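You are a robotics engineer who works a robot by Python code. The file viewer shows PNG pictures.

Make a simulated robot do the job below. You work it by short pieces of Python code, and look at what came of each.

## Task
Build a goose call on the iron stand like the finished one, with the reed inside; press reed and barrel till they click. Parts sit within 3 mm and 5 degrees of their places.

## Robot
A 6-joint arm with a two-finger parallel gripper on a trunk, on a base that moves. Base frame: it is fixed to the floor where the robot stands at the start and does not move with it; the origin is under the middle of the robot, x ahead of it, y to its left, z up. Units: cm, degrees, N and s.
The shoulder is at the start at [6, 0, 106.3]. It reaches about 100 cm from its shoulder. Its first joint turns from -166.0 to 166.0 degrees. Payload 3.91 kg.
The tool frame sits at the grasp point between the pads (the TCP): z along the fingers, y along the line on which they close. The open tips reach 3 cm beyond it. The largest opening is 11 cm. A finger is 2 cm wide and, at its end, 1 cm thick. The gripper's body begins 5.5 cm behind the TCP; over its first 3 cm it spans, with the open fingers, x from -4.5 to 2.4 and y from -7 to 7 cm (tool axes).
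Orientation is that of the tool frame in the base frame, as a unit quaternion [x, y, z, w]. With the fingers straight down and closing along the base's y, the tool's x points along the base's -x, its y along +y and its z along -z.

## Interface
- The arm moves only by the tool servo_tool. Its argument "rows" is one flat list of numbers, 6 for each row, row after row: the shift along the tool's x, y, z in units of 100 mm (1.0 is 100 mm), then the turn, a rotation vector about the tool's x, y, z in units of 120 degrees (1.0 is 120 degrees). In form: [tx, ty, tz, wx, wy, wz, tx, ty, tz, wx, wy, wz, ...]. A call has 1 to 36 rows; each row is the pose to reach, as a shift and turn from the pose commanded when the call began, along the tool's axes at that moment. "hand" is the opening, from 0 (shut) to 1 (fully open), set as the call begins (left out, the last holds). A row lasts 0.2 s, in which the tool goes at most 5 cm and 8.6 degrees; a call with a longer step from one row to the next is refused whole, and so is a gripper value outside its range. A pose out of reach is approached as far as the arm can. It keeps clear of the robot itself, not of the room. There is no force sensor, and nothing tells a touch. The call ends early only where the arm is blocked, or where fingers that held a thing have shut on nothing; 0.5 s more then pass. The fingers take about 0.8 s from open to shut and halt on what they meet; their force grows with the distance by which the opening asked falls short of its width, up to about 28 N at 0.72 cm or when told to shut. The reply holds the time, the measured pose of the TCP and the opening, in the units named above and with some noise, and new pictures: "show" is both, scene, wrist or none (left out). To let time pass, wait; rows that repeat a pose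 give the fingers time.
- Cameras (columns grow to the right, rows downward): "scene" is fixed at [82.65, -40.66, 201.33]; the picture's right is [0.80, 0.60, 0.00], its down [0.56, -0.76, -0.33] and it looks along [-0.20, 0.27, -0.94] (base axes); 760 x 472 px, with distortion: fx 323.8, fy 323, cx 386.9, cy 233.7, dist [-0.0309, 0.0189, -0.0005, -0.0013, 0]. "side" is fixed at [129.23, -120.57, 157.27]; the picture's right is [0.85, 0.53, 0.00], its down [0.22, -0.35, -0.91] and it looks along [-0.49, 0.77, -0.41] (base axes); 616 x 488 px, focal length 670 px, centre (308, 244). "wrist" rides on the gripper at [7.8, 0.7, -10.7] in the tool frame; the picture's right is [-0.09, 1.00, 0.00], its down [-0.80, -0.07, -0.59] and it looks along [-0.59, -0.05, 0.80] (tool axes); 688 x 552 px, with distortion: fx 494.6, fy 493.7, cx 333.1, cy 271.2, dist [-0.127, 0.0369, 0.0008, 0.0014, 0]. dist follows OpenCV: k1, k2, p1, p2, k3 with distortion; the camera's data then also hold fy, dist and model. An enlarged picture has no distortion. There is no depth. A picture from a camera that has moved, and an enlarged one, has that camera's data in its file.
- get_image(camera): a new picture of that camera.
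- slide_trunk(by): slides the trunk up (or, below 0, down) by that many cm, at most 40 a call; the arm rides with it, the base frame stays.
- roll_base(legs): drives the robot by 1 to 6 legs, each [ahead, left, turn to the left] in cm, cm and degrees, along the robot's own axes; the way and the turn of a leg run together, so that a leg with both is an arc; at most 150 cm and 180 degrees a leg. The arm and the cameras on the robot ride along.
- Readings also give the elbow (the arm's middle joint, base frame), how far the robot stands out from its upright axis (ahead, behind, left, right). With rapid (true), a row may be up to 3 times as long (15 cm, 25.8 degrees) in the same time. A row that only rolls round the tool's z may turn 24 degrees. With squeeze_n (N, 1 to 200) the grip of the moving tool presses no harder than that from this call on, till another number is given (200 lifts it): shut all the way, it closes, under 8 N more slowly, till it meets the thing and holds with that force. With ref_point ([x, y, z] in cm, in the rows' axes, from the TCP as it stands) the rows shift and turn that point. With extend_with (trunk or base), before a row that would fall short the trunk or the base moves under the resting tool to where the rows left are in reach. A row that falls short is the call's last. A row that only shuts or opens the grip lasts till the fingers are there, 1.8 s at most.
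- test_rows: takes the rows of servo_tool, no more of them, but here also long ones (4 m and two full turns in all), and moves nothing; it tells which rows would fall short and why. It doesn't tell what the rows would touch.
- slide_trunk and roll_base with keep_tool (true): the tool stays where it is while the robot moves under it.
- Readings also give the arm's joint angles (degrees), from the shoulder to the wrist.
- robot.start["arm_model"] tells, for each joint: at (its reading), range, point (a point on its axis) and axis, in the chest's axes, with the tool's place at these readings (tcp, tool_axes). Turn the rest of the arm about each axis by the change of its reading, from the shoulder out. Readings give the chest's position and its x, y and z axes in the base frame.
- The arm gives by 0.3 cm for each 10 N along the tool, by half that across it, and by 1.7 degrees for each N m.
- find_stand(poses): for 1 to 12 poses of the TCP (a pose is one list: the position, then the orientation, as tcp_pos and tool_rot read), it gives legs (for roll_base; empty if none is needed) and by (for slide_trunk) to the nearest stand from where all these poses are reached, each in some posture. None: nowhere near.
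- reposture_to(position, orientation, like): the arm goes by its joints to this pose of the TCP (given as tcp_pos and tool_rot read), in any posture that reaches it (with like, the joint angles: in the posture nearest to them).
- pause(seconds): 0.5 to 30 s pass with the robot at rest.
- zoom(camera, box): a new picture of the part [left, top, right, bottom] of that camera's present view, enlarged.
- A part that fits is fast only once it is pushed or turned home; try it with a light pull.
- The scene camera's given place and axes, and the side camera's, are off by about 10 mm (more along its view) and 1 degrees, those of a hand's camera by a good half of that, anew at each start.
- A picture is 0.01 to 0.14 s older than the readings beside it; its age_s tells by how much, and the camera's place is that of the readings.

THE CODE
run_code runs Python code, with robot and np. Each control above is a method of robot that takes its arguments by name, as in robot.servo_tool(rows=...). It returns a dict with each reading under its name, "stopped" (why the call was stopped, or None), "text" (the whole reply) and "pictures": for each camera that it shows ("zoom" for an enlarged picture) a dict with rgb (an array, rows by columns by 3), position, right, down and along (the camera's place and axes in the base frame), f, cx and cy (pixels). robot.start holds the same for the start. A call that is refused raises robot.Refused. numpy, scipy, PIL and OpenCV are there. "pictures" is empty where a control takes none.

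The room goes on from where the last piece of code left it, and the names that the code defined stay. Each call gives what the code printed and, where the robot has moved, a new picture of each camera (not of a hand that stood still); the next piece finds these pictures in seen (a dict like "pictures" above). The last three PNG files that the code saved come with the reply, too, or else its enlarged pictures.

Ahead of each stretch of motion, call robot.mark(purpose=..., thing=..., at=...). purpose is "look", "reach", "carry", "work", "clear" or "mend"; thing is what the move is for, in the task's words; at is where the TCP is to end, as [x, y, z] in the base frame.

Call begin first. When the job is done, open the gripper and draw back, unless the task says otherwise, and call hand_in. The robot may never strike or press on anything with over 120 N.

Request:
begin()

```text
The code runs in /workdir/runs/start0.
time: 0.0
tcp_pos: [29.15, 38.37, 117.43]
tool_rot: [0.0, 1.0, -0.001, 0.0]
opening: 11.01
joint angles: [-66.9, 19.3, 0.0, 79.5, 0.0, 81.2, 66.9]
elbow: [9.76, 8.77, 148.66]
trunk travel left (down, up): [-47.8, 6.2]
robot x, y, heading: [0.07, -0.05, 0.1]
stands out: [34.1, 28.0, 45.5, 28.0]
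chest position: [-0.01, 0.23, 106.3]
chest axes: [[1.0, 0.0, -0.0001], [0.0, 1.0, -0.0011], [0.0001, 0.0011, 1.0]]
at 0 s; pictures: scene, wrist, side
```

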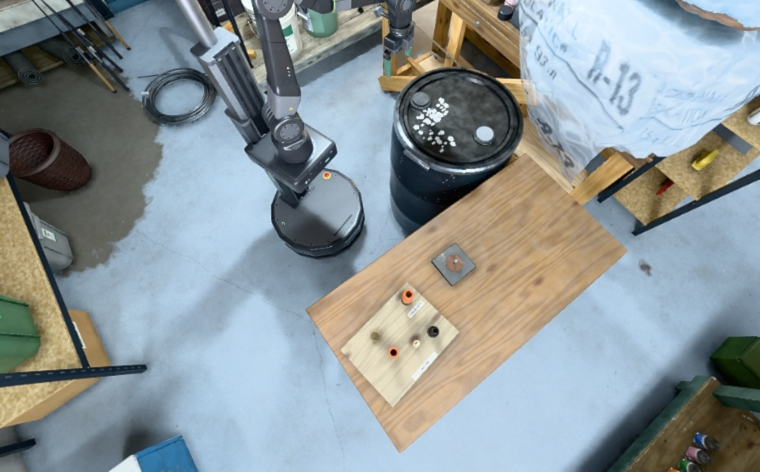

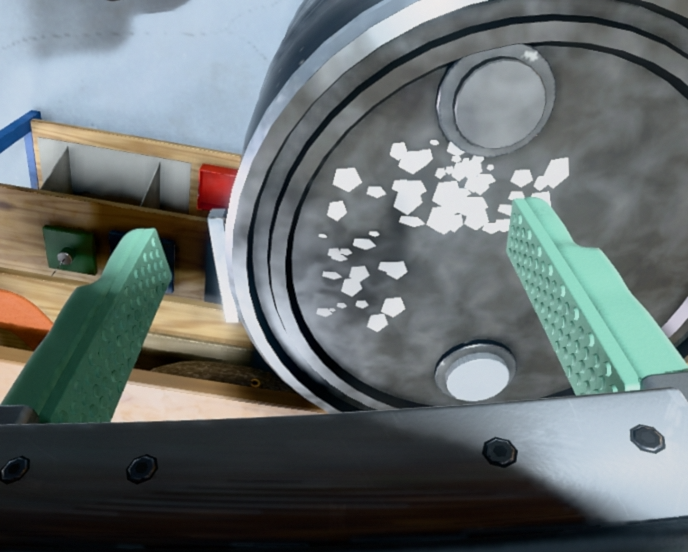

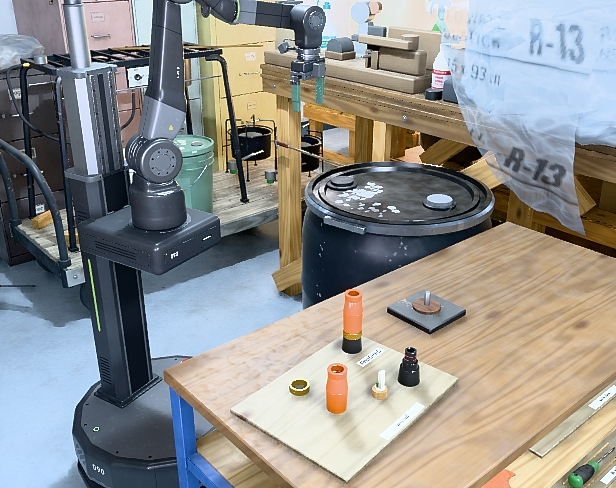

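```python
from PIL import Image
import cv2, json
print(robot.start.keys())
print(robot.start['arm_model'])
def save(p,name):
    Image.fromarray(p['rgb']).save(name)
Z={}
for n,b in dict(s1=[275,275,435,435],s2=[375,275,475,350]).items():
    r=robot.zoom(camera='side',box=b); Z[n]=r['pictures']['zoom']; save(Z[n],n+'.png')
    print({k:v for k,v in Z[n].items() if k!='rgb'},Z[n]['rgb'].shape)
r=robot.zoom(camera='scene',box=[340,235,490,385]); Z['c1']=r['pictures']['zoom']; save(Z['c1'],'c1.png')
print({k:v for k,v in Z['c1'].items() if k!='rgb'},Z['c1']['rgb'].shape)
```

```text
dict_keys(['stopped', 'text', 'time', 'tcp_pos', 'tool_rot', 'opening', 'joint angles', 'elbow', 'trunk travel left (down, up)', 'robot x, y, heading', 'stands out', 'chest position', 'chest axes', 'pictures', 'arm_model'])
{'at': [-66.92, 19.3, 0.0, 79.45, -0.01, 81.24, 66.94], 'range': [[-164.0, 164.0], [-84.0, 118.0], [0.0, 0.0], [2.0, 152.0], [-164.0, 164.0], [-115.0, 115.0], [-172.0, 172.0]], 'point': [[5.99, -0.1, -17.99], [5.99, -0.12, 0.01], [7.66, 3.79, 12.19], [9.71, 8.56, 42.26], [13.88, 18.34, 35.58], [29.35, 38.05, 31.88], [29.36, 38.06, 24.88]], 'axis': [[0.0001, 0.0011, -1.0], [-0.9199, 0.3921, 0.0004], [0.0, 0.0, 0.0], [-0.9199, 0.3921, 0.0004], [0.3875, 0.9094, -0.1511], [-0.9199, 0.392, 0.0001], [0.0003, 0.0012, -1.0]], 'slides': [False, False, False, False, False, False, False], 'tcp': [29.36, 38.08, 11.38], 'tool_axes': [[-1.0, 0.0003, -0.0003], [0.0003, 1.0, 0.0012], [0.0003, 0.0012, -1.0]]}
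{'position': array([ 129.23, -120.57,  157.27]), 'right': array([0.846 , 0.5333, 0.    ]), 'down': array([ 0.2209, -0.3504, -0.9102]), 'along': array([-0.4854,  0.77  , -0.4142]), 'f': 2044.7, 'cx': 164.6, 'cy': -94.6, 'age_s': 0.049} (488, 616, 3)
{'position': array([ 129.23, -120.57,  157.27]), 'right': array([0.846 , 0.5333, 0.    ]), 'down': array([ 0.2209, -0.3504, -0.9102]), 'along': array([-0.4854,  0.77  , -0.4142]), 'f': 4129.6, 'cx': -412.7, 'cy': -178.0, 'age_s': 0.049} (488, 616, 3)
{'position': array([ 82.65, -40.66, 201.33]), 'right': array([0.8022, 0.597 , 0.    ]), 'down': array([ 0.5631, -0.7567, -0.3322]), 'along': array([-0.1983,  0.2665, -0.9432]), 'f': 1008.0, 'cx': 291.0, 'cy': -4.2, 'age_s': 0.042} (473, 760, 3)
at 0 s; pictures: s1.png, s2.png, c1.png
```

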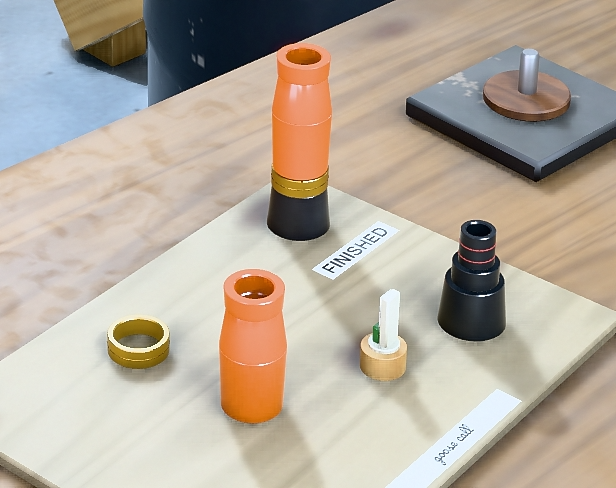

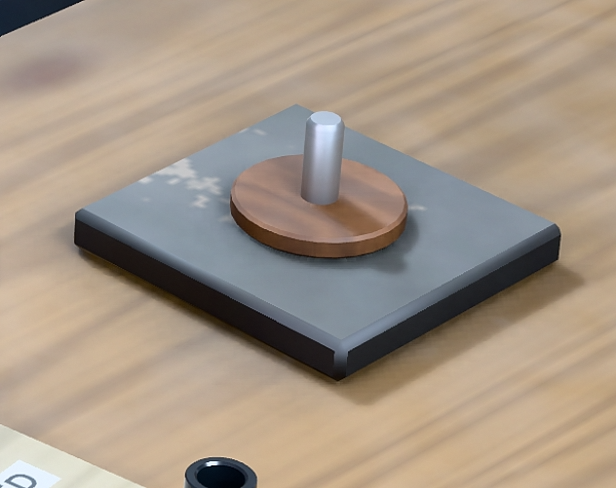

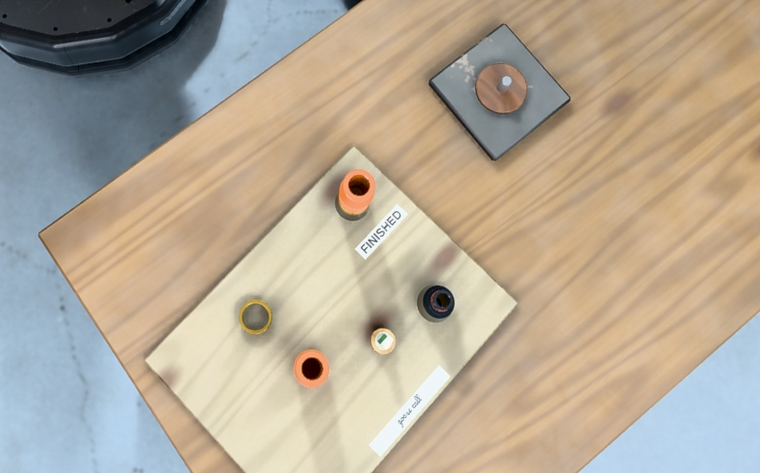

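```python
def zoom(cam,b,n):
    r=robot.zoom(camera=cam,box=b); Z[n]=r['pictures']['zoom']; save(Z[n],n+'.png')
    print(n,{k:v for k,v in Z[n].items() if k in('f','cx','cy')},Z[n]['rgb'].shape)
    return Z[n]
zoom('side',[360,338,432,408],'s3')
zoom('side',[280,355,360,420],'s4')
zoom('side',[315,283,395,358],'s5')
```

```text
s3 {'f': 4673.5, 'cx': -305.5, 'cy': -655.3} (488, 616, 3)
s4 {'f': 5033.0, 'cx': 217.9, 'cy': -833.4} (488, 616, 3)
s5 {'f': 4362.0, 'cx': 2.2, 'cy': -253.8} (488, 616, 3)
at 0 s; pictures: s3.png, s4.png, s5.png
```

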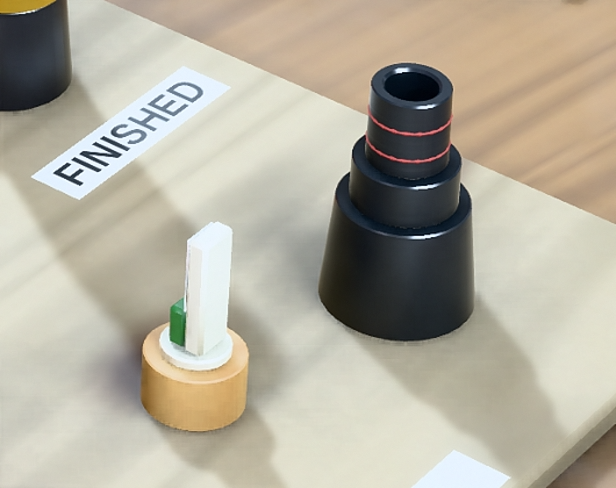

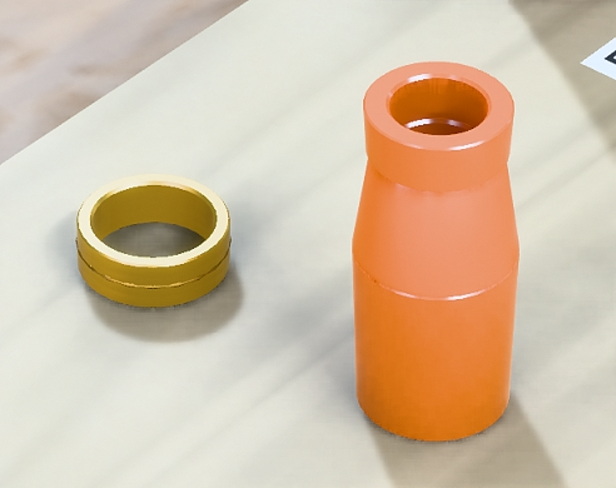

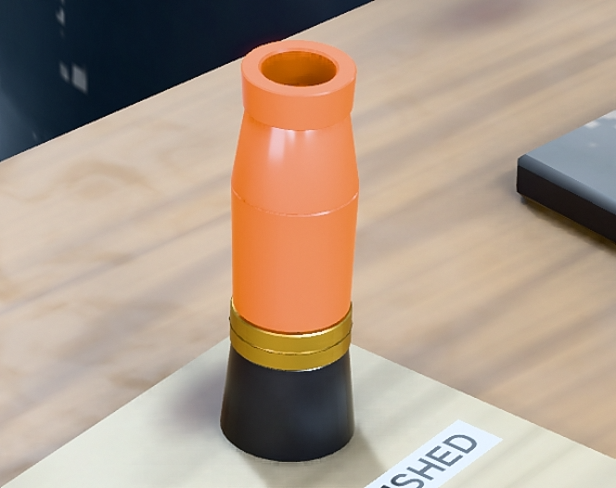

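```python
zoom('scene',[400,320,450,355],'c2')
zoom('scene',[360,325,410,365],'c3')
zoom('scene',[395,240,480,310],'c4')
```

```text
c2 {'f': 4300.5, 'cx': -129.9, 'cy': -1152.1} (473, 760, 3)
c3 {'f': 3768.3, 'cx': 401.0, 'cy': -1068.0} (473, 760, 3)
c4 {'f': 2170.3, 'cx': 38.9, 'cy': -42.7} (473, 760, 3)
at 0 s; pictures: c2.png, c3.png, c4.png
```

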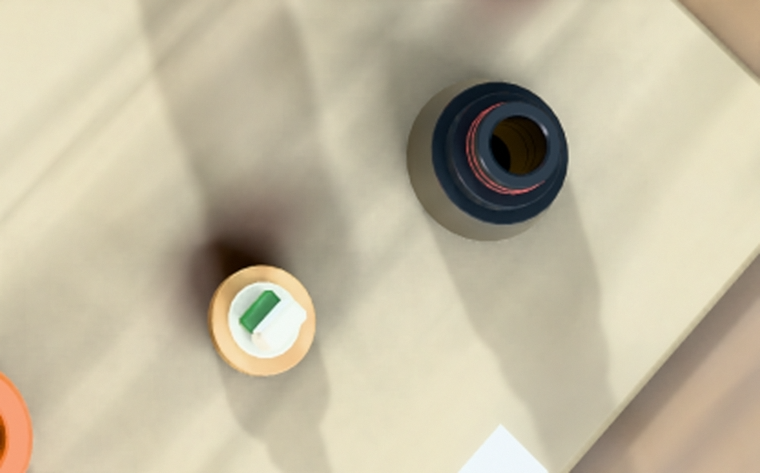

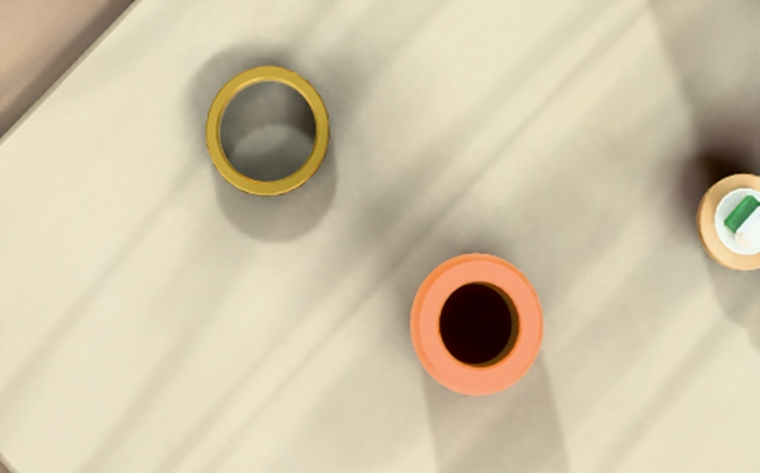

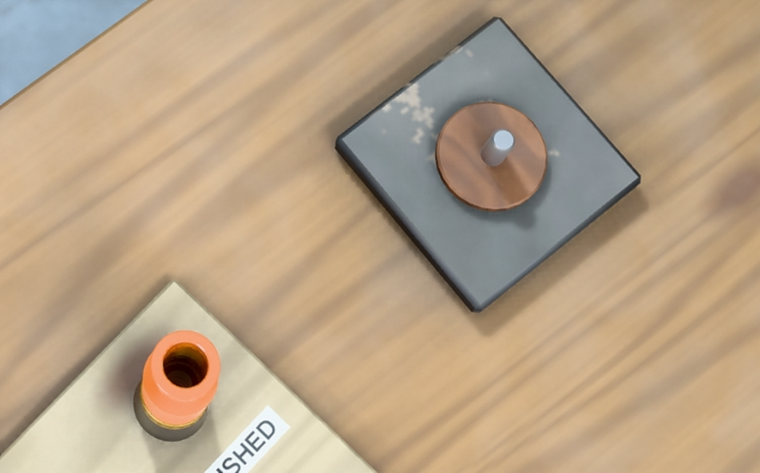

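```python
def ray(p,u,v):
    d=np.array(p['along'])+np.array(p['right'])*(u-p['cx'])/p['f']+np.array(p['down'])*(v-p['cy'])/p['f']
    return np.array(p['position'],float),d/np.linalg.norm(d)
def tri(*rs):
    A=np.zeros((3,3));b=np.zeros(3)
    for o,d in rs:
        M=np.eye(3)-np.outer(d,d);A+=M;b+=M@o
    x=np.linalg.solve(A,b)
    return x,[round(float(np.linalg.norm(np.cross(x-o,d))),2) for o,d in rs]
def proj(p,X):
    X=np.atleast_2d(X)-p['position']
    z=X@p['along']
    return np.c_[p['cx']+p['f']*(X@p['right'])/z,p['cy']+p['f']*(X@p['down'])/z]
def onz(p,u,v,z):
    o,d=ray(p,u,v);return o+d*(z-o[2])/d[2]
np.set_printoptions(precision=2,suppress=True,linewidth=150)
pts=dict(
 ins_top=(('s3',412,83),('c2',517,145)),
 barrel_top=(('s4',439,105),('c3',479,324)),
 band_top=(('s4',153,220),('c3',268,130)),
 fin_top=(('s5',299,67),('c4',185,364)),
 pin_top=(('s2',325,119),('c4',503,140)),
 reed_col=(('s3',196,343),('c2',266,319)),
 board_c1=(('s1',324,180),('c1',354,147)),
 stand_c=(('s2',341,343),('c4',640,178)),
 stand_l=(('s2',78,210),('c4',478,309)),
 stand_r=(('s2',558,225),('c4',498,18)),
 stand_b=(('s2',296,104),('c4',338,143)),
)
for k,v in pts.items():
    print(k,*tri(*[ray(Z[n],u,w) for n,u,w in v]))
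print(robot.start['pictures']['wrist'].keys())
print({k:v for k,v in robot.start['pictures']['wrist'].items() if k!='rgb'})
```

```text
ins_top [ 92.04 -27.39  92.13] [0.29, 0.29]
barrel_top [ 85.04 -40.88  93.5 ] [0.31, 0.31]
band_top [ 77.21 -40.29  87.02] [0.3, 0.3]
fin_top [ 78.45 -23.78  97.68] [0.23, 0.23]
pin_top [84.84 -2.93 90.18] [0.19, 0.19]
reed_col [ 89.68 -34.08  87.47] [0.35, 0.35]
board_c1 [ 75.94 -17.94  84.94] [0.86, 0.86]
stand_c [88.94  0.46 81.75] [4.18, 4.18]
stand_l [ 85.17 -14.07  92.78] [4.08, 4.08]
stand_r [85.06  8.26 80.54] [4.38, 4.38]
stand_b [81.4  -7.1  91.65] [3.54, 3.54]
dict_keys(['position', 'right', 'down', 'along', 'f', 'cx', 'cy', 'fy', 'dist', 'model', 'age_s', 'rgb'])
{'position': array([ 21.57,  39.17, 128.11]), 'right': array([ 0.09,  1.  , -0.  ]), 'down': array([ 0.8 , -0.07,  0.59]), 'along': array([ 0.59, -0.05, -0.8 ]), 'f': 494.6, 'cx': 333.1, 'cy': 271.2, 'fy': 493.7, 'dist': array([-0.13,  0.04,  0.  ,  0.  ,  0.  ]), 'model': 'radial', 'age_s': 0.044}
at 0 s; pictures: none, as the robot has not moved
```

```python
pts=dict(
 stand_c=(('s2',341,343),('c4',478,309)),
 stand_l=(('s2',78,210),('c4',338,143)),
 stand_r=(('s2',558,225),('c4',640,178)),
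 stand_b=(('s2',296,104),('c4',498,18)),
)
for k,v in pts.items():
    print(k,*tri(*[ray(Z[n],u,w) for n,u,w in v]))
zoom('scene',[230,40,640,472],'c5')
zoom('side',[40,200,400,488],'s6')
print(robot.start['text'])
```

```text
stand_c [ 88.83 -10.27  86.47] [0.21, 0.21]
stand_l [77.83 -7.19 86.55] [0.16, 0.16]
stand_r [92.02  1.02 86.34] [0.2, 0.2]
stand_b [80.98  4.11 86.42] [0.14, 0.14]
c5 {'f': 348.7, 'cx': 337.7, 'cy': 211.7} (473, 760, 3)
s6 {'f': 1135.9, 'cx': 457.1, 'cy': 74.6} (488, 616, 3)
time: 0.0
tcp_pos: [29.15, 38.37, 117.43]
tool_rot: [0.0, 1.0, -0.001, 0.0]
opening: 11.01
joint angles: [-66.9, 19.3, 0.0, 79.5, 0.0, 81.2, 66.9]
elbow: [9.76, 8.77, 148.66]
trunk travel left (down, up): [-47.8, 6.2]
robot x, y, heading: [0.07, -0.05, 0.1]
stands out: [34.1, 28.0, 45.5, 28.0]
chest position: [-0.01, 0.23, 106.3]
chest axes: [[1.0, 0.0, -0.0001], [0.0, 1.0, -0.0011], [0.0001, 0.0011, 1.0]]
at 0 s; pictures: c5.png, s6.png
```

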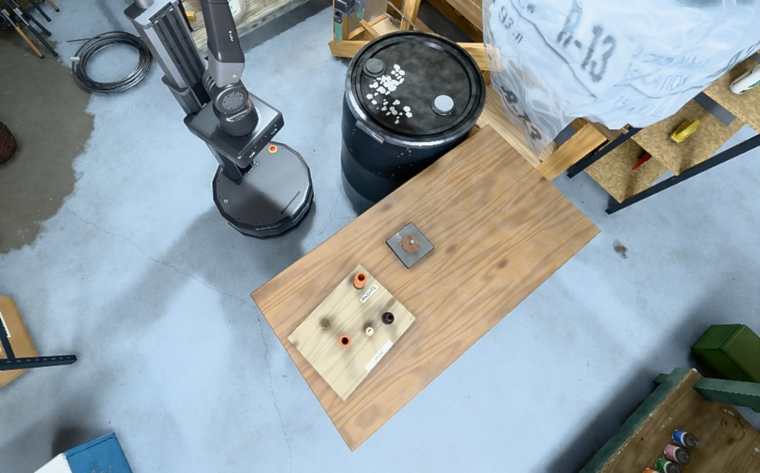

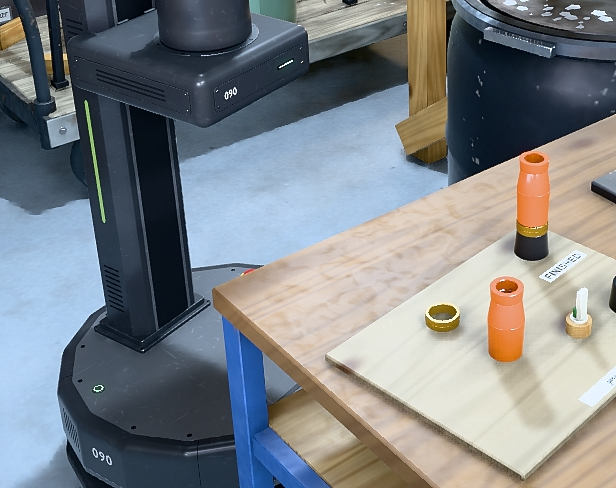

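```python
print(tri(ray(Z['s6'],213,288),ray(Z['c5'],250,294)))
for uv in [(250,294),(353,450),(600,231),(488,125)]:
    print('table',onz(Z['c5'],*uv,84.8))
print(tri(ray(robot.start['pictures']['side'],438,199),ray(Z['c5'],443,103)))
for uv in [(345,90),(360,123),(410,141),(460,128),(486,88),(420,32),(360,52)]:
    print('drum',onz(Z['c5'],*uv,88))
for uv in [(342,170),(345,195),(358,213)]:
    print('drum bottom',onz(Z['c5'],*uv,0))
q=[0,1,0,0]
poses=[[92,-27.4,88]+q,[85,-40.9,90]+q,[77.2,-40.3,88]+q,[84.8,-2.9,90]+q,[84.8,-2.9,108]+q,[92,-27.4,105]+q]
print(robot.find_stand(poses=poses))
```

```text
(array([ 52.16, -47.81,  85.08]), [0.11, 0.11])
table [ 52.18 -47.76  84.8 ]
table [104.73 -63.01  84.8 ]
table [135.52  40.98  84.8 ]
table [83.66 55.74 84.8 ]
(array([65.3 , 49.75, 90.19]), [0.08, 0.08])
drum [30.86 33.74 88.  ]
drum [44.35 24.96 88.  ]
drum [63.74 29.69 88.  ]
drum [75.81 45.64 88.  ]
drum [74.84 67.66 88.  ]
drum [38.73 76.39 88.  ]
drum [24.64 52.64 88.  ]
drum bottom [25.66 40.53  0.  ]
drum bottom [37.39 27.78  0.  ]
drum bottom [50.78 22.96  0.  ]
{'stopped': None, 'text': 'legs: [[30.0, -7.5, 0.0]]\nby: 0.0', 'legs': [[30.0, -7.5, 0.0]], 'by': 0.0, 'pictures': {}}
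at 0 s; pictures: scene, wrist, side
```

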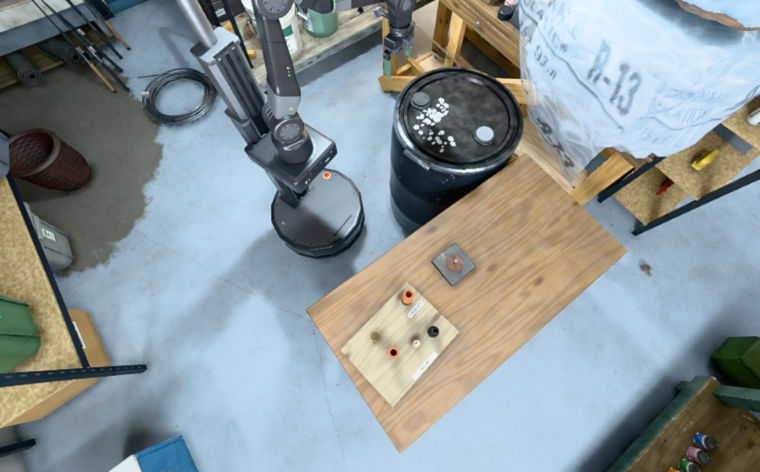

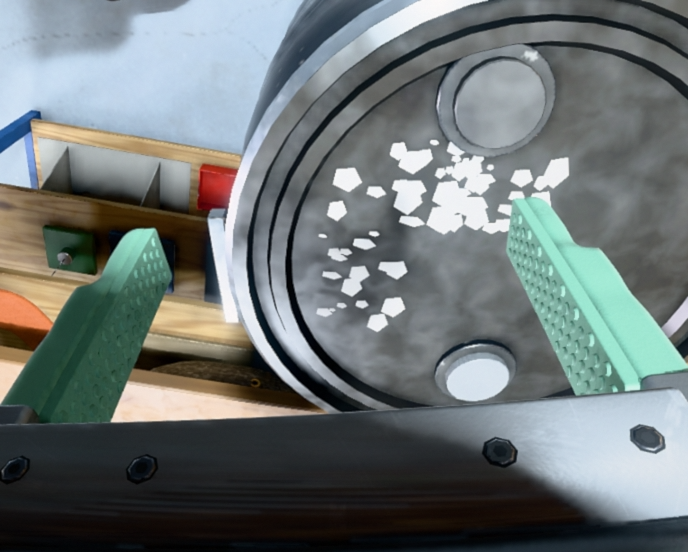

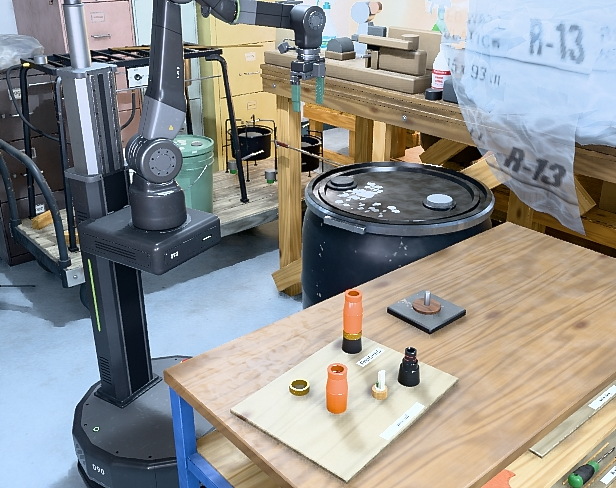

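```python
np.set_printoptions(precision=4,suppress=True,linewidth=150)
for i in range(5):
    r=robot.get_image(camera='wrist'); p=r['pictures']['wrist']
    print(p['position'],p['right'],p['down'],p['along'])
print(r.keys(), r['text'])
zoom('wrist',[60,200,220,328],'w0a')
zoom('wrist',[470,180,630,308],'w0b')
zoom('side',[265,20,355,120],'s7')
print({k:v for k,v in Z['w0a'].items() if k!='rgb'})
```

```text
[ 21.57  39.17 128.11] [ 0.0866  0.9963 -0.0007] [ 0.8016 -0.0692  0.5937] [ 0.5915 -0.0519 -0.8046]
[ 21.57  39.17 128.11] [ 0.0866  0.9963 -0.0007] [ 0.8016 -0.0692  0.5937] [ 0.5915 -0.0519 -0.8046]
[ 21.57  39.17 128.11] [ 0.0866  0.9963 -0.0007] [ 0.8016 -0.0692  0.5937] [ 0.5915 -0.0519 -0.8046]
[ 21.57  39.17 128.11] [ 0.0866  0.9963 -0.0007] [ 0.8016 -0.0692  0.5937] [ 0.5915 -0.0519 -0.8046]
[ 21.57  39.17 128.11] [ 0.0866  0.9963 -0.0007] [ 0.8016 -0.0692  0.5937] [ 0.5915 -0.0519 -0.8046]
dict_keys(['stopped', 'text', 'taken', 'pictures']) taken
w0a {'f': 1984.4, 'cx': 1145.4, 'cy': 304.8} (548, 688, 3)
w0b {'f': 1966.8, 'cx': -549.5, 'cy': 388.4} (548, 688, 3)
s7 {'f': 3271.5, 'cx': 298.2, 'cy': 1093.1} (488, 616, 3)
{'position': array([ 21.57,  39.17, 128.11]), 'right': array([ 0.0866,  0.9963, -0.0007]), 'down': array([ 0.8016, -0.0692,  0.5937]), 'along': array([ 0.5915, -0.0519, -0.8046]), 'f': 1984.4, 'cx': 1145.4, 'cy': 304.8, 'age_s': 0.044}
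at 0 s; pictures: w0a.png, w0b.png, s7.png
```

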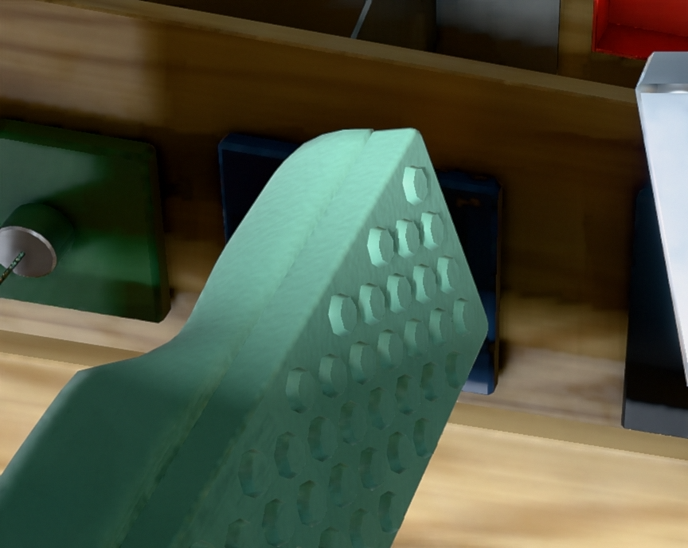

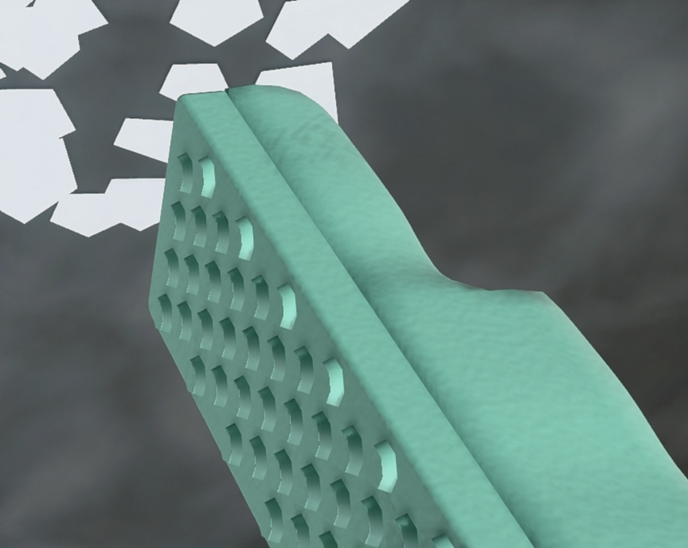

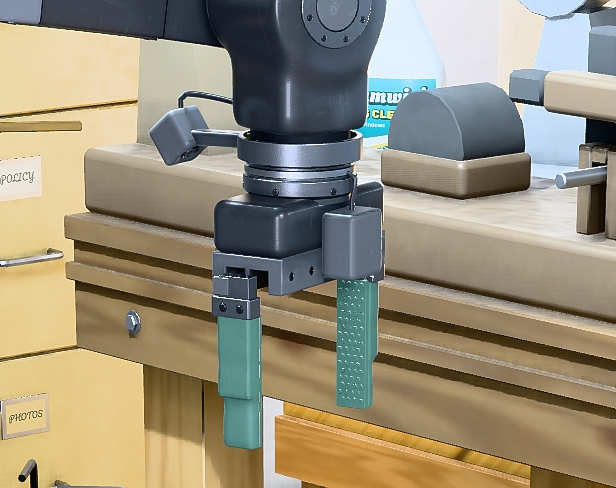

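```python
from scipy.spatial.transform import Rotation as Rot
from scipy.optimize import least_squares
from scipy.ndimage import map_coordinates, gaussian_filter
S=robot.start
P0=np.array(S['tcp_pos']);R0=Rot.from_quat(S['tool_rot']).as_matrix()
p=Z['w0a']
MT=R0.T@(p['position']-P0); MR=R0.T@np.c_[p['right'],p['down'],p['along']]
print(MT,MR)
for n,y in (('w0a',-5.5),('w0b',5.5)):
    print(n,proj(Z[n],np.array([P0+R0@[x,y,3] for x in (1,-1)])))
print(proj(Z['s7'],np.array([P0+R0@[x,y,3] for y in (-5.5,5.5) for x in (1,-1)])))
def circ(c,z,r,a0=0,a1=360,n=90):
    a=np.radians(np.linspace(a0,a1,n));return np.c_[c[0]+r*np.cos(a),c[1]+r*np.sin(a),np.full(n,z)]
def overlay(p,curves,name,sc=2,crop=None):
    im=cv2.resize(np.ascontiguousarray(p['rgb']),None,fx=sc,fy=sc,interpolation=cv2.INTER_CUBIC)
    for X in curves:
        for u,v in proj(p,X):
            if abs(u)<5000 and abs(v)<5000: cv2.circle(im,(int(round((u+.5)*sc-.5)),int(round((v+.5)*sc-.5))),1,(0,255,255),-1)
    if crop: im=im[crop[1]*sc:crop[3]*sc,crop[0]*sc:crop[2]*sc]
    Image.fromarray(im).save(name)
def lr(p,c,l,r):
    # ellipse left/right extremes -> z, radius
    u=(l[0]+r[0])/2;v=(l[1]+r[1])/2
    o,d=ray(p,u,v);t=np.dot(np.array(c)-o[:2],d[:2])/np.dot(d[:2],d[:2]);X=o+t*d
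    d1=ray(p,*l)[1];d2=ray(p,*r)[1]
    return X.round(2),round(np.linalg.norm(d1-d2)*t,2)
ci=(91.78,-27.49)
for l,r in [((371,82),(453,85)),((351,156),(461,161)),((335,199),(472,205)),((319,289),(474,296))]: print('ins',lr(Z['s3'],ci,l,r))
cr=(89.4,-34.2)
for l,r in [((160,342),(232,346)),((142,349),(249,354)),((141,395),(246,400)),((188,234),(232,234))]: print('reed',lr(Z['s3'],cr,l,r))
cb=(84.8,-41)
for l,r in [((364,104),(514,107)),((367,148),(510,150)),((352,246),(519,249)),((357,389),(510,392))]: print('barrel',lr(Z['s4'],cb,l,r))
cn=(77,-40.4)
for l,r in [((77,220),(230,220)),((90,220),(217,220)),((78,260),(229,260))]: print('band',lr(Z['s4'],cn,l,r))
cf=(78.3,-23.9)
for l,r in [((242,66),(357,69)),((232,182),(359,185)),((231,302),(352,305)),((230,336),(351,339)),((220,421),(355,424))]: print('fin',lr(Z['s5'],cf,l,r))
cs=(84.7,-3)
for l,r in [((305,123),(345,124)),((311,118),(340,119)),((301,194),(340,196)),((231,195),(408,202))]: print('stand',lr(Z['s2'],cs,l,r))
```

```text
[  7.58     0.7786 -10.6816] [[-0.0866 -0.8016 -0.5915]
 [ 0.9963 -0.0704 -0.0503]
 [-0.0013 -0.5936  0.8047]]
w0a [[401.6768  -8.7386]
 [476.2799 207.8598]]
w0b [[155.4513 -37.9265]
 [124.3224 192.8722]]
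[[232.9759 436.6904]
 [262.719  441.0828]
 [335.0536 400.6129]
 [364.0012 404.6298]]
ins (array([ 91.77, -27.5 ,  92.05]), np.float64(2.03))
ins (array([ 91.76, -27.5 ,  89.81]), np.float64(2.74))
ins (array([ 91.78, -27.49,  88.5 ]), np.float64(3.43))
ins (array([ 91.77, -27.49,  85.73]), np.float64(3.92))
reed (array([ 89.36, -34.22,  87.39]), np.float64(1.76))
reed (array([ 89.35, -34.22,  87.16]), np.float64(2.62))
reed (array([ 89.37, -34.22,  85.78]), np.float64(2.58))
reed (array([ 89.53, -34.14,  90.66]), np.float64(1.06))
barrel (array([ 84.76, -41.02,  93.46]), np.float64(3.25))
barrel (array([ 84.77, -41.02,  92.33]), np.float64(3.11))
barrel (array([ 84.75, -41.03,  89.71]), np.float64(3.67))
barrel (array([ 84.77, -41.02,  85.82]), np.float64(3.41))
band (array([ 76.95, -40.43,  87.02]), np.float64(3.53))
band (array([ 76.95, -40.43,  87.02]), np.float64(2.93))
band (array([ 76.95, -40.43,  85.89]), np.float64(3.5))
fin (array([ 78.28, -23.91,  97.68]), np.float64(3.26))
fin (array([ 78.27, -23.92,  93.88]), np.float64(3.64))
fin (array([ 78.27, -23.92,  89.86]), np.float64(3.52))
fin (array([ 78.27, -23.92,  88.7 ]), np.float64(3.53))
fin (array([ 78.26, -23.92,  85.76]), np.float64(3.98))
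stand (array([84.69, -3.01, 89.97]), np.float64(1.34))
stand (array([84.69, -3.  , 90.17]), np.float64(0.97))
stand (array([84.73, -2.99, 87.2 ]), np.float64(1.31))
stand (array([84.71, -3.  , 87.06]), np.float64(5.96))
at 0 s; pictures: none, as the robot has not moved
```

```python
robot.mark(purpose="reach",thing="black insert of the goose call",at=[53.2,29.4,117.4])
r=robot.roll_base(legs=[[24,-9,0]])
print(r['text']); last=r
```

```text
time: 2.2
tcp_pos: [54.04, 29.1, 117.43]
tool_rot: [0.003, 1.0, -0.001, 0.0]
opening: 11.01
joint angles: [-66.9, 19.3, 0.0, 79.4, 0.0, 81.3, 67.0]
elbow: [34.05, -0.57, 148.71]
trunk travel left (down, up): [-47.8, 6.2]
robot x, y, heading: [24.38, -9.24, -0.4]
stands out: [34.1, 28.0, 45.5, 28.0]
chest position: [24.47, -8.93, 106.22]
chest axes: [[1.0, -0.0053, -0.0002], [0.0053, 1.0, -0.0011], [0.0002, 0.0011, 1.0]]
at 2 s; pictures: scene, wrist, side
```

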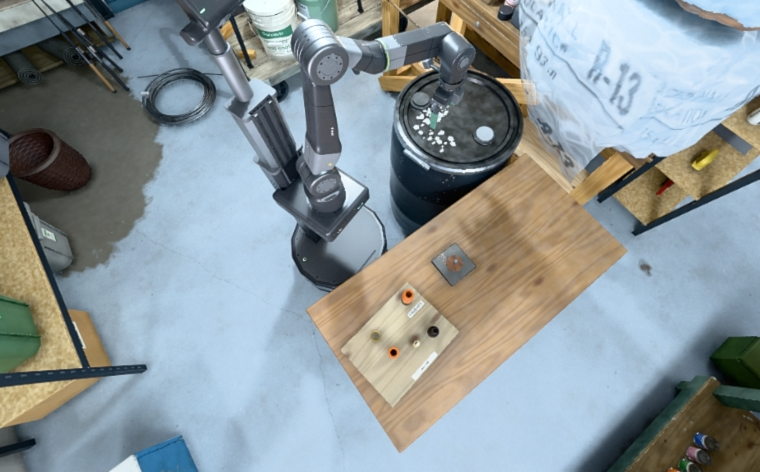

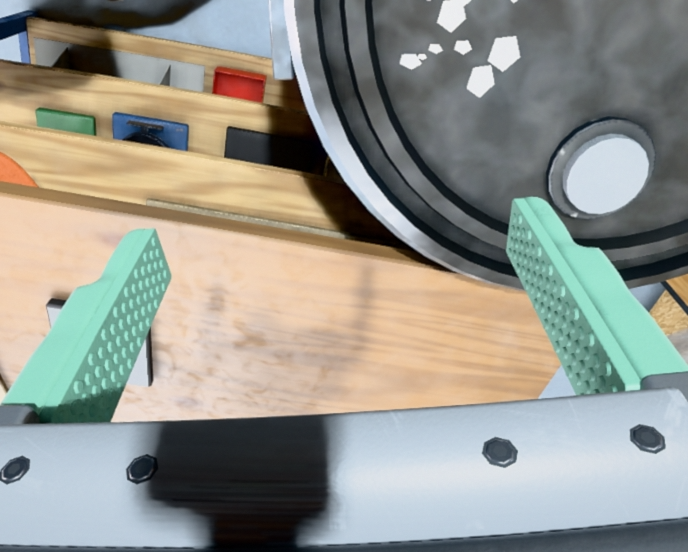

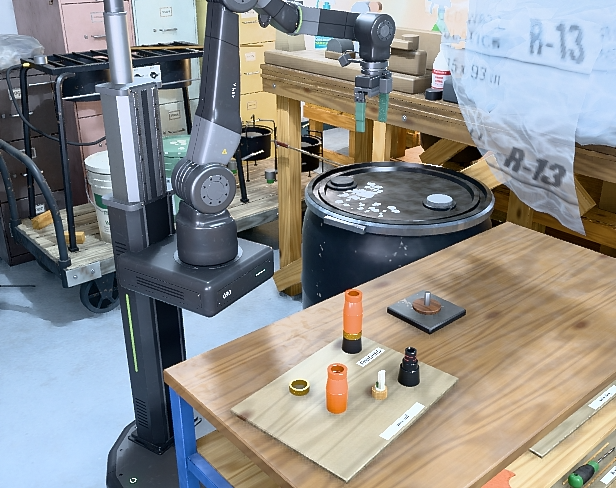

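```python
a=onz(Z['c2'],239,319,88.5);b=onz(Z['c2'],268,290,88.5);print('reed dir',np.degrees(np.arctan2(*(b-a)[[1,0]])))
p=seen['wrist'];Rm=Rot.from_quat(last['tool_rot']).as_matrix()
print('mount',Rm.T@(p['position']-last['tcp_pos']))
RD=np.diag([-1.,1,-1])
def Rz(deg): return Rot.from_euler('z',deg,degrees=True).as_matrix()
Cp=np.array([54.03,29.1,117.45]);CR=Rz(-0.3)@RD
LOG=[]
def mkrows(ps,Rs):
    rows=[]
    for p_,R_ in zip(ps,Rs):
        rows+=list(CR.T@(p_-Cp)/10)+list(np.degrees(Rot.from_matrix(CR.T@R_).as_rotvec())/120)
    return [float(x) for x in rows]
def plan(wps,R1=None,v=3.5,ease=True,rnd=2.0):
    R1=CR if R1 is None else R1
    W=[Cp.copy()]+[np.array(w,float) for w in wps]
    pts=[W[0]]
    for i in range(1,len(W)-1):
        d0=W[i]-W[i-1];d1=W[i+1]-W[i];l0=np.linalg.norm(d0);l1=np.linalg.norm(d1);k=min(rnd,l0/2,l1/2)
        A=W[i]-d0/l0*k;B=W[i]+d1/l1*k
        pts+=[(1-t)**2*A+2*t*(1-t)*W[i]+t*t*B for t in np.linspace(0,1,9)]
    pts=np.array(pts+[W[-1]]);s=np.r_[0,np.cumsum(np.linalg.norm(np.diff(pts,axis=0),axis=1))]
    rv=Rot.from_matrix(CR.T@R1).as_rotvec()
    k=1.35 if ease else 1
    n=max(1,int(np.ceil(k*s[-1]/v-1e-6)),int(np.ceil(k*np.degrees(np.linalg.norm(rv))/7)))
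    t=np.arange(1,n+1)/n
    if ease: t=0.35*t+0.65*(3*t*t-2*t**3)
    ps=np.array([np.interp(t*s[-1],s,pts[:,j]) for j in range(3)]).T
    return ps,[CR@Rot.from_rotvec(rv*x).as_matrix() for x in t]
def run(ps,Rs,**kw):
    global Cp,CR,last
    r=robot.servo_tool(rows=mkrows(ps,Rs),**kw)
    Cp=np.array(ps[-1]);CR=np.array(Rs[-1]);last=r
    Rm=Rot.from_quat(r['tool_rot']).as_matrix()
    LOG.append(dict(Cp=Cp.copy(),CR=CR.copy(),r={k:v for k,v in r.items() if k!='pictures'}))
    print('t',r['time'],'cmd',Cp.round(2),'read',r['tcp_pos'],'d',(np.array(r['tcp_pos'])-Cp).round(2),'drot',np.degrees(Rot.from_matrix(Rm@CR.T).as_rotvec()).round(2),'open',r['opening'],'stopped',r['stopped'],'q',r['joint angles'],'chest',r['chest position'])
    return r
def go(wps,R1=None,v=3.5,ease=True,rnd=2.0,**kw):
    return run(*plan(wps,R1,v,ease,rnd),**kw)
def shot(cam,X,half,n,show=True):
    # enlarged picture round the point X
    p=robot.get_image(camera=cam)['pictures'][cam]
    u,v=proj(p,np.array(X,float))[0];h,w=p['rgb'].shape[:2]
    hv=half*h/w
    u=min(max(u,half),w-half);v=min(max(v,hv),h-hv)
    z=robot.zoom(camera=cam,box=[int(round(u-half)),int(round(v-hv)),int(round(u+half)),int(round(v+hv))])['pictures']['zoom']
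    z['cam']=cam;z['k']=len(LOG)-1;Z[n]=z
    if show: save(z,n+'.png')
    return z
YAW=-8
RW=Rz(YAW)@RD
robot.mark(purpose="reach",thing="black insert of the goose call",at=[91.9,-27.4,93.0])
go([[78,-3,104]],RW,v=4.5,hand=0.5)
shot('wrist',[84.8,-3,88],140,'w1')
shot('side',Cp,60,'sd1');
```

```text
reed dir 79.31347961973901
mount [  7.6544   0.7027 -10.7115]
t 5.3 cmd [ 78.  -3. 104.] read [78.03, -3.26, 104.19] d [ 0.03 -0.26  0.19] drot [ 0.11 -0.12 -0.15] open 5.54 stopped None q [-15.1, 30.7, 0.0, 86.6, 0.0, 62.6, 23.0] chest [24.52, -9.01, 106.21]
at 5 s; pictures: scene, wrist, side, w1.png, sd1.png
```

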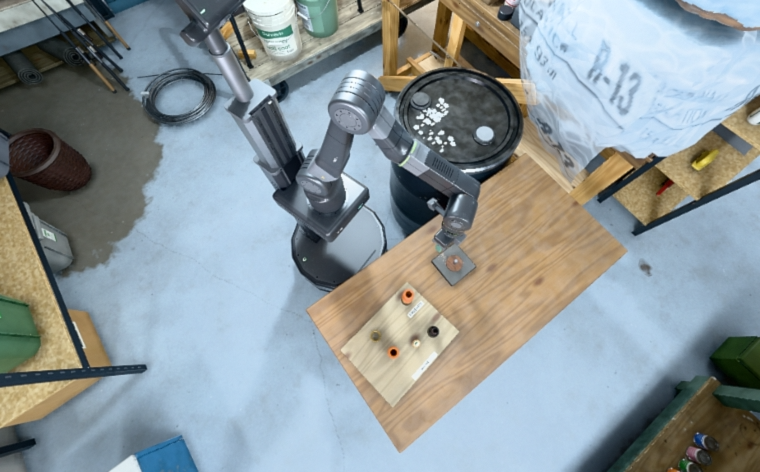

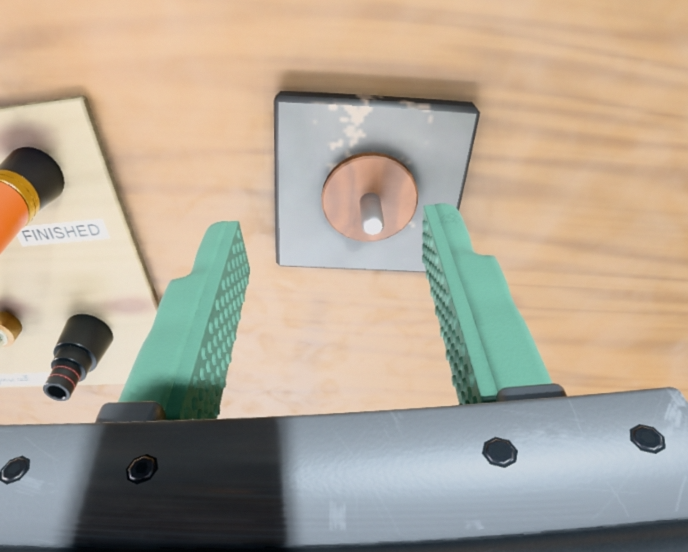

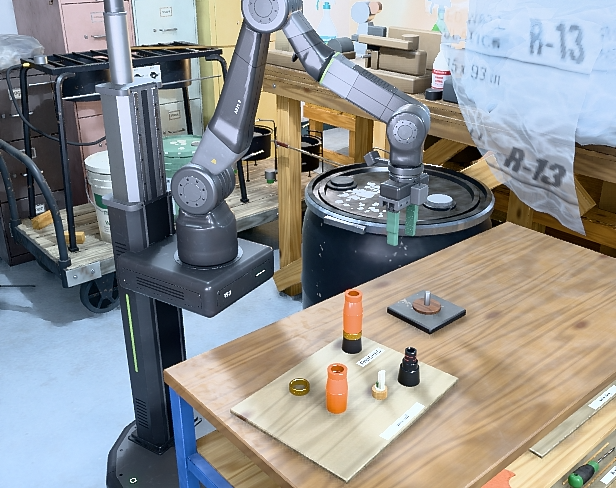

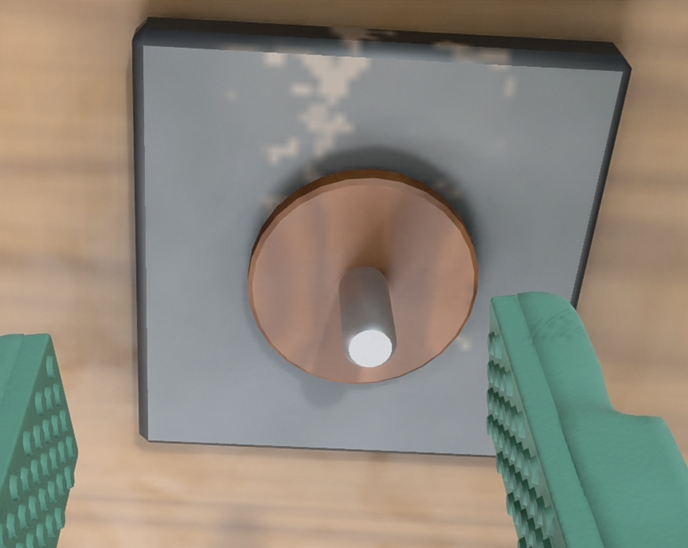

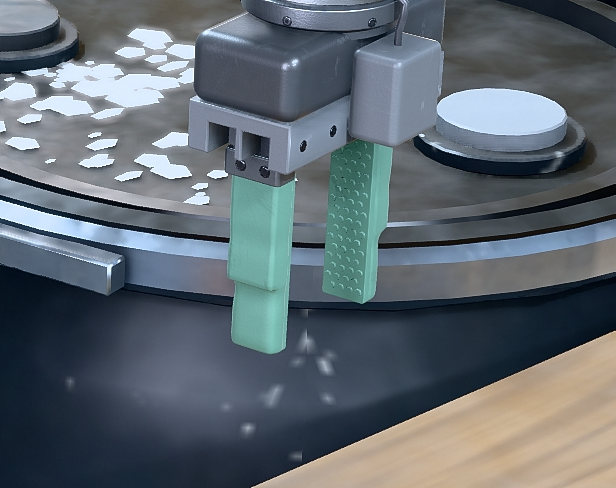

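```python
def zk(cam,b,n,show=True):
    z=robot.zoom(camera=cam,box=b)['pictures']['zoom'];z['cam']=cam;z['k']=len(LOG)-1;Z[n]=z
    if show: save(z,n+'.png')
    return z
zk('wrist',[0,0,688,552],'w1f',False)
zk('wrist',[0,280,170,416],'w1i',False)
zk('wrist',[0,80,220,256],'w1b',False)
zk('wrist',[190,190,310,286],'w1l',False)
zk('wrist',[380,180,500,276],'w1r',False)
shot('scene',Cp,50,'sc1',False)
print(CR.T@(Z['w1']['position']-Cp))
go([[89,-21,101.5],[91.0,-26.5,98.5]],v=4.5,rnd=4)
zk('wrist',[0,0,688,552],'w2f')
shot('side',Cp-[0,0,5],65,'sd2')
shot('wrist',[92,-27.4,89],120,'w2')
shot('scene',Cp,50,'sc2',False)
print(CR.T@(Z['w2']['position']-Cp))
```

```text
[  7.7388   0.5281 -10.83  ]
t 8.2 cmd [ 91.  -26.5  98.5] read [90.98, -26.6, 98.64] d [-0.02 -0.1   0.14] drot [-0.11  0.01 -0.02] open 5.54 stopped None q [9.8, 51.7, 0.0, 59.3, -0.1, 69.0, -2.0] chest [24.65, -9.17, 106.3]
[  7.8869   0.7194 -10.88  ]
at 8 s; pictures: scene, wrist, side, w2f.png, sd2.png, w2.png
```

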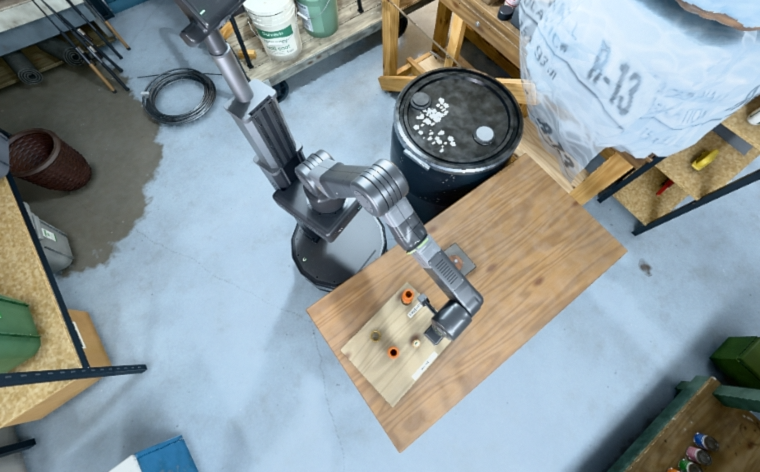

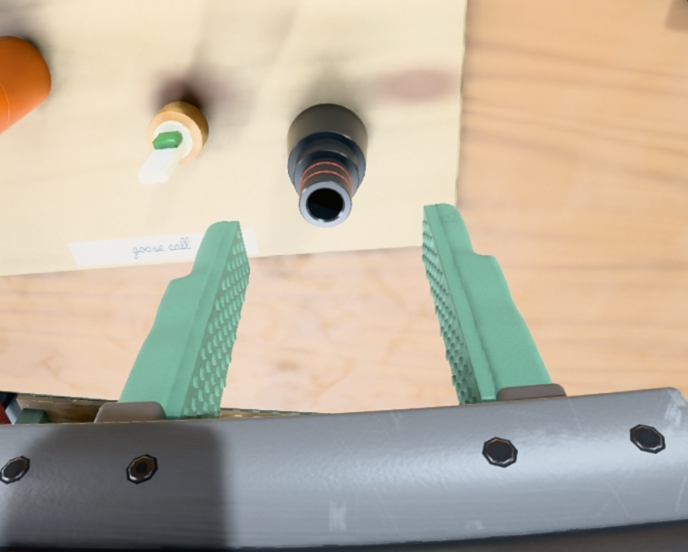

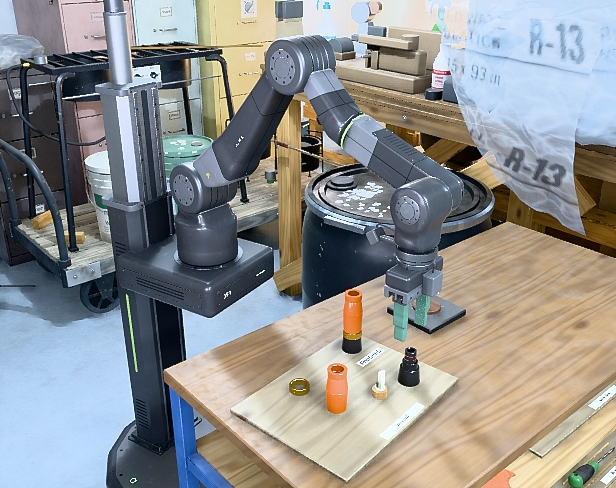

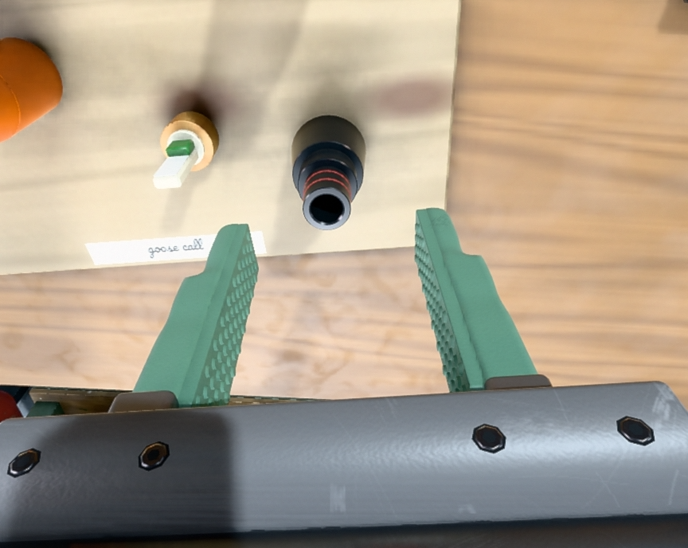

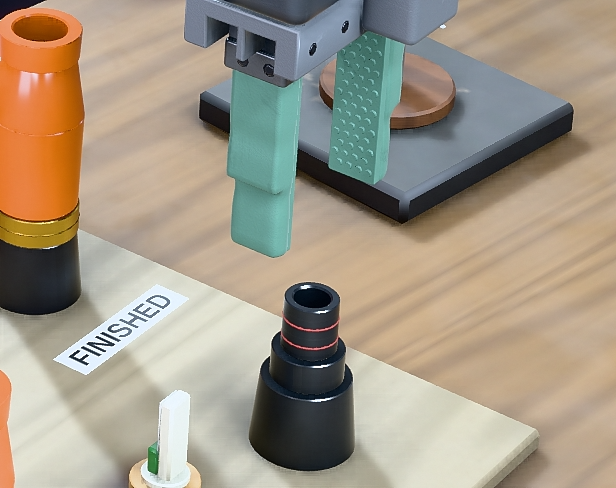

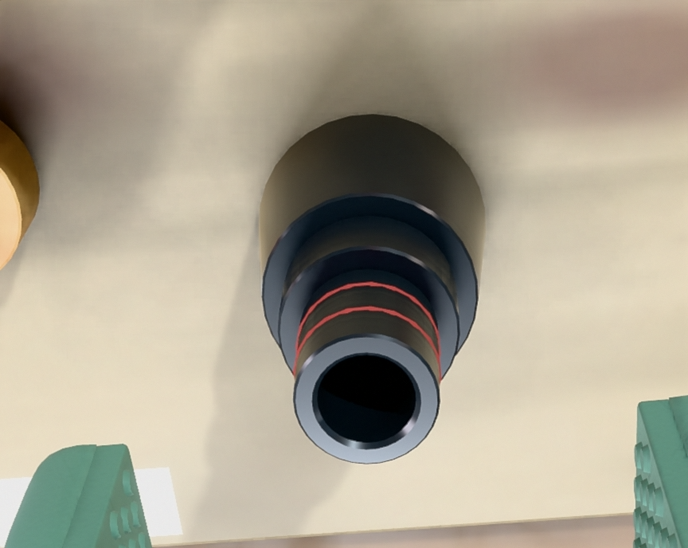

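```python
zk('wrist',[115,92,235,192],'w2r')
save(Z['w1l'],'w1l.png');save(Z['w1r'],'w1r.png')
zk('wrist',[0,10,170,146],'w2b',False)
zk('wrist',[50,160,280,340],'w2g',False);
```

```text
at 8 s; pictures: w2r.png, w1l.png, w1r.png
```

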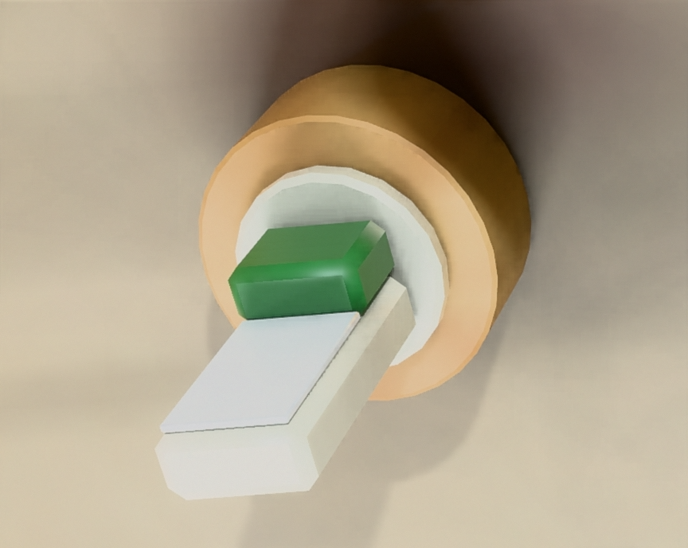

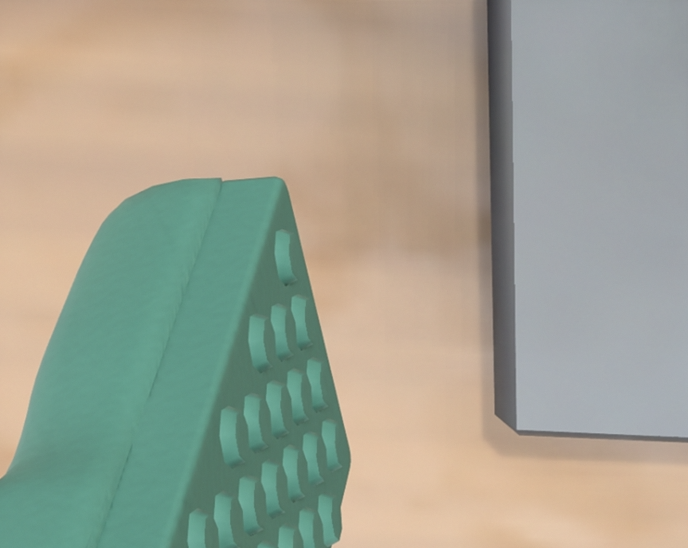

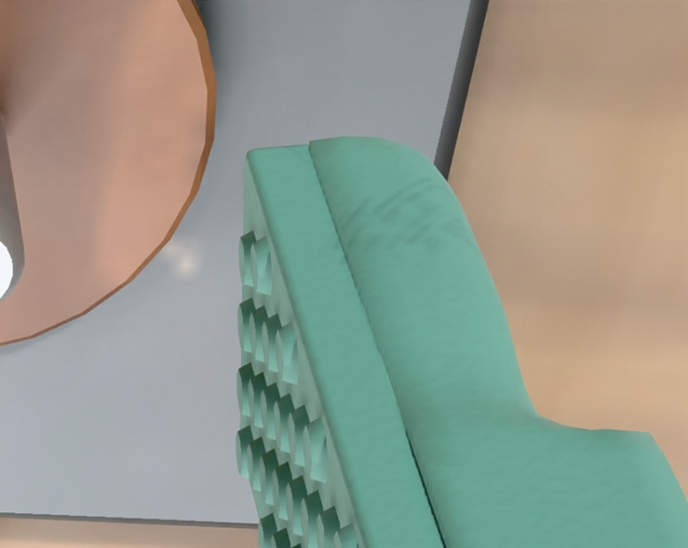

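```python
save(Z['w1i'],'w1i.png');save(Z['w1b'],'w1b.png')
zk('side',[375,295,455,358],'sd2b');
```

```text
at 8 s; pictures: w1i.png, w1b.png, sd2b.png
```

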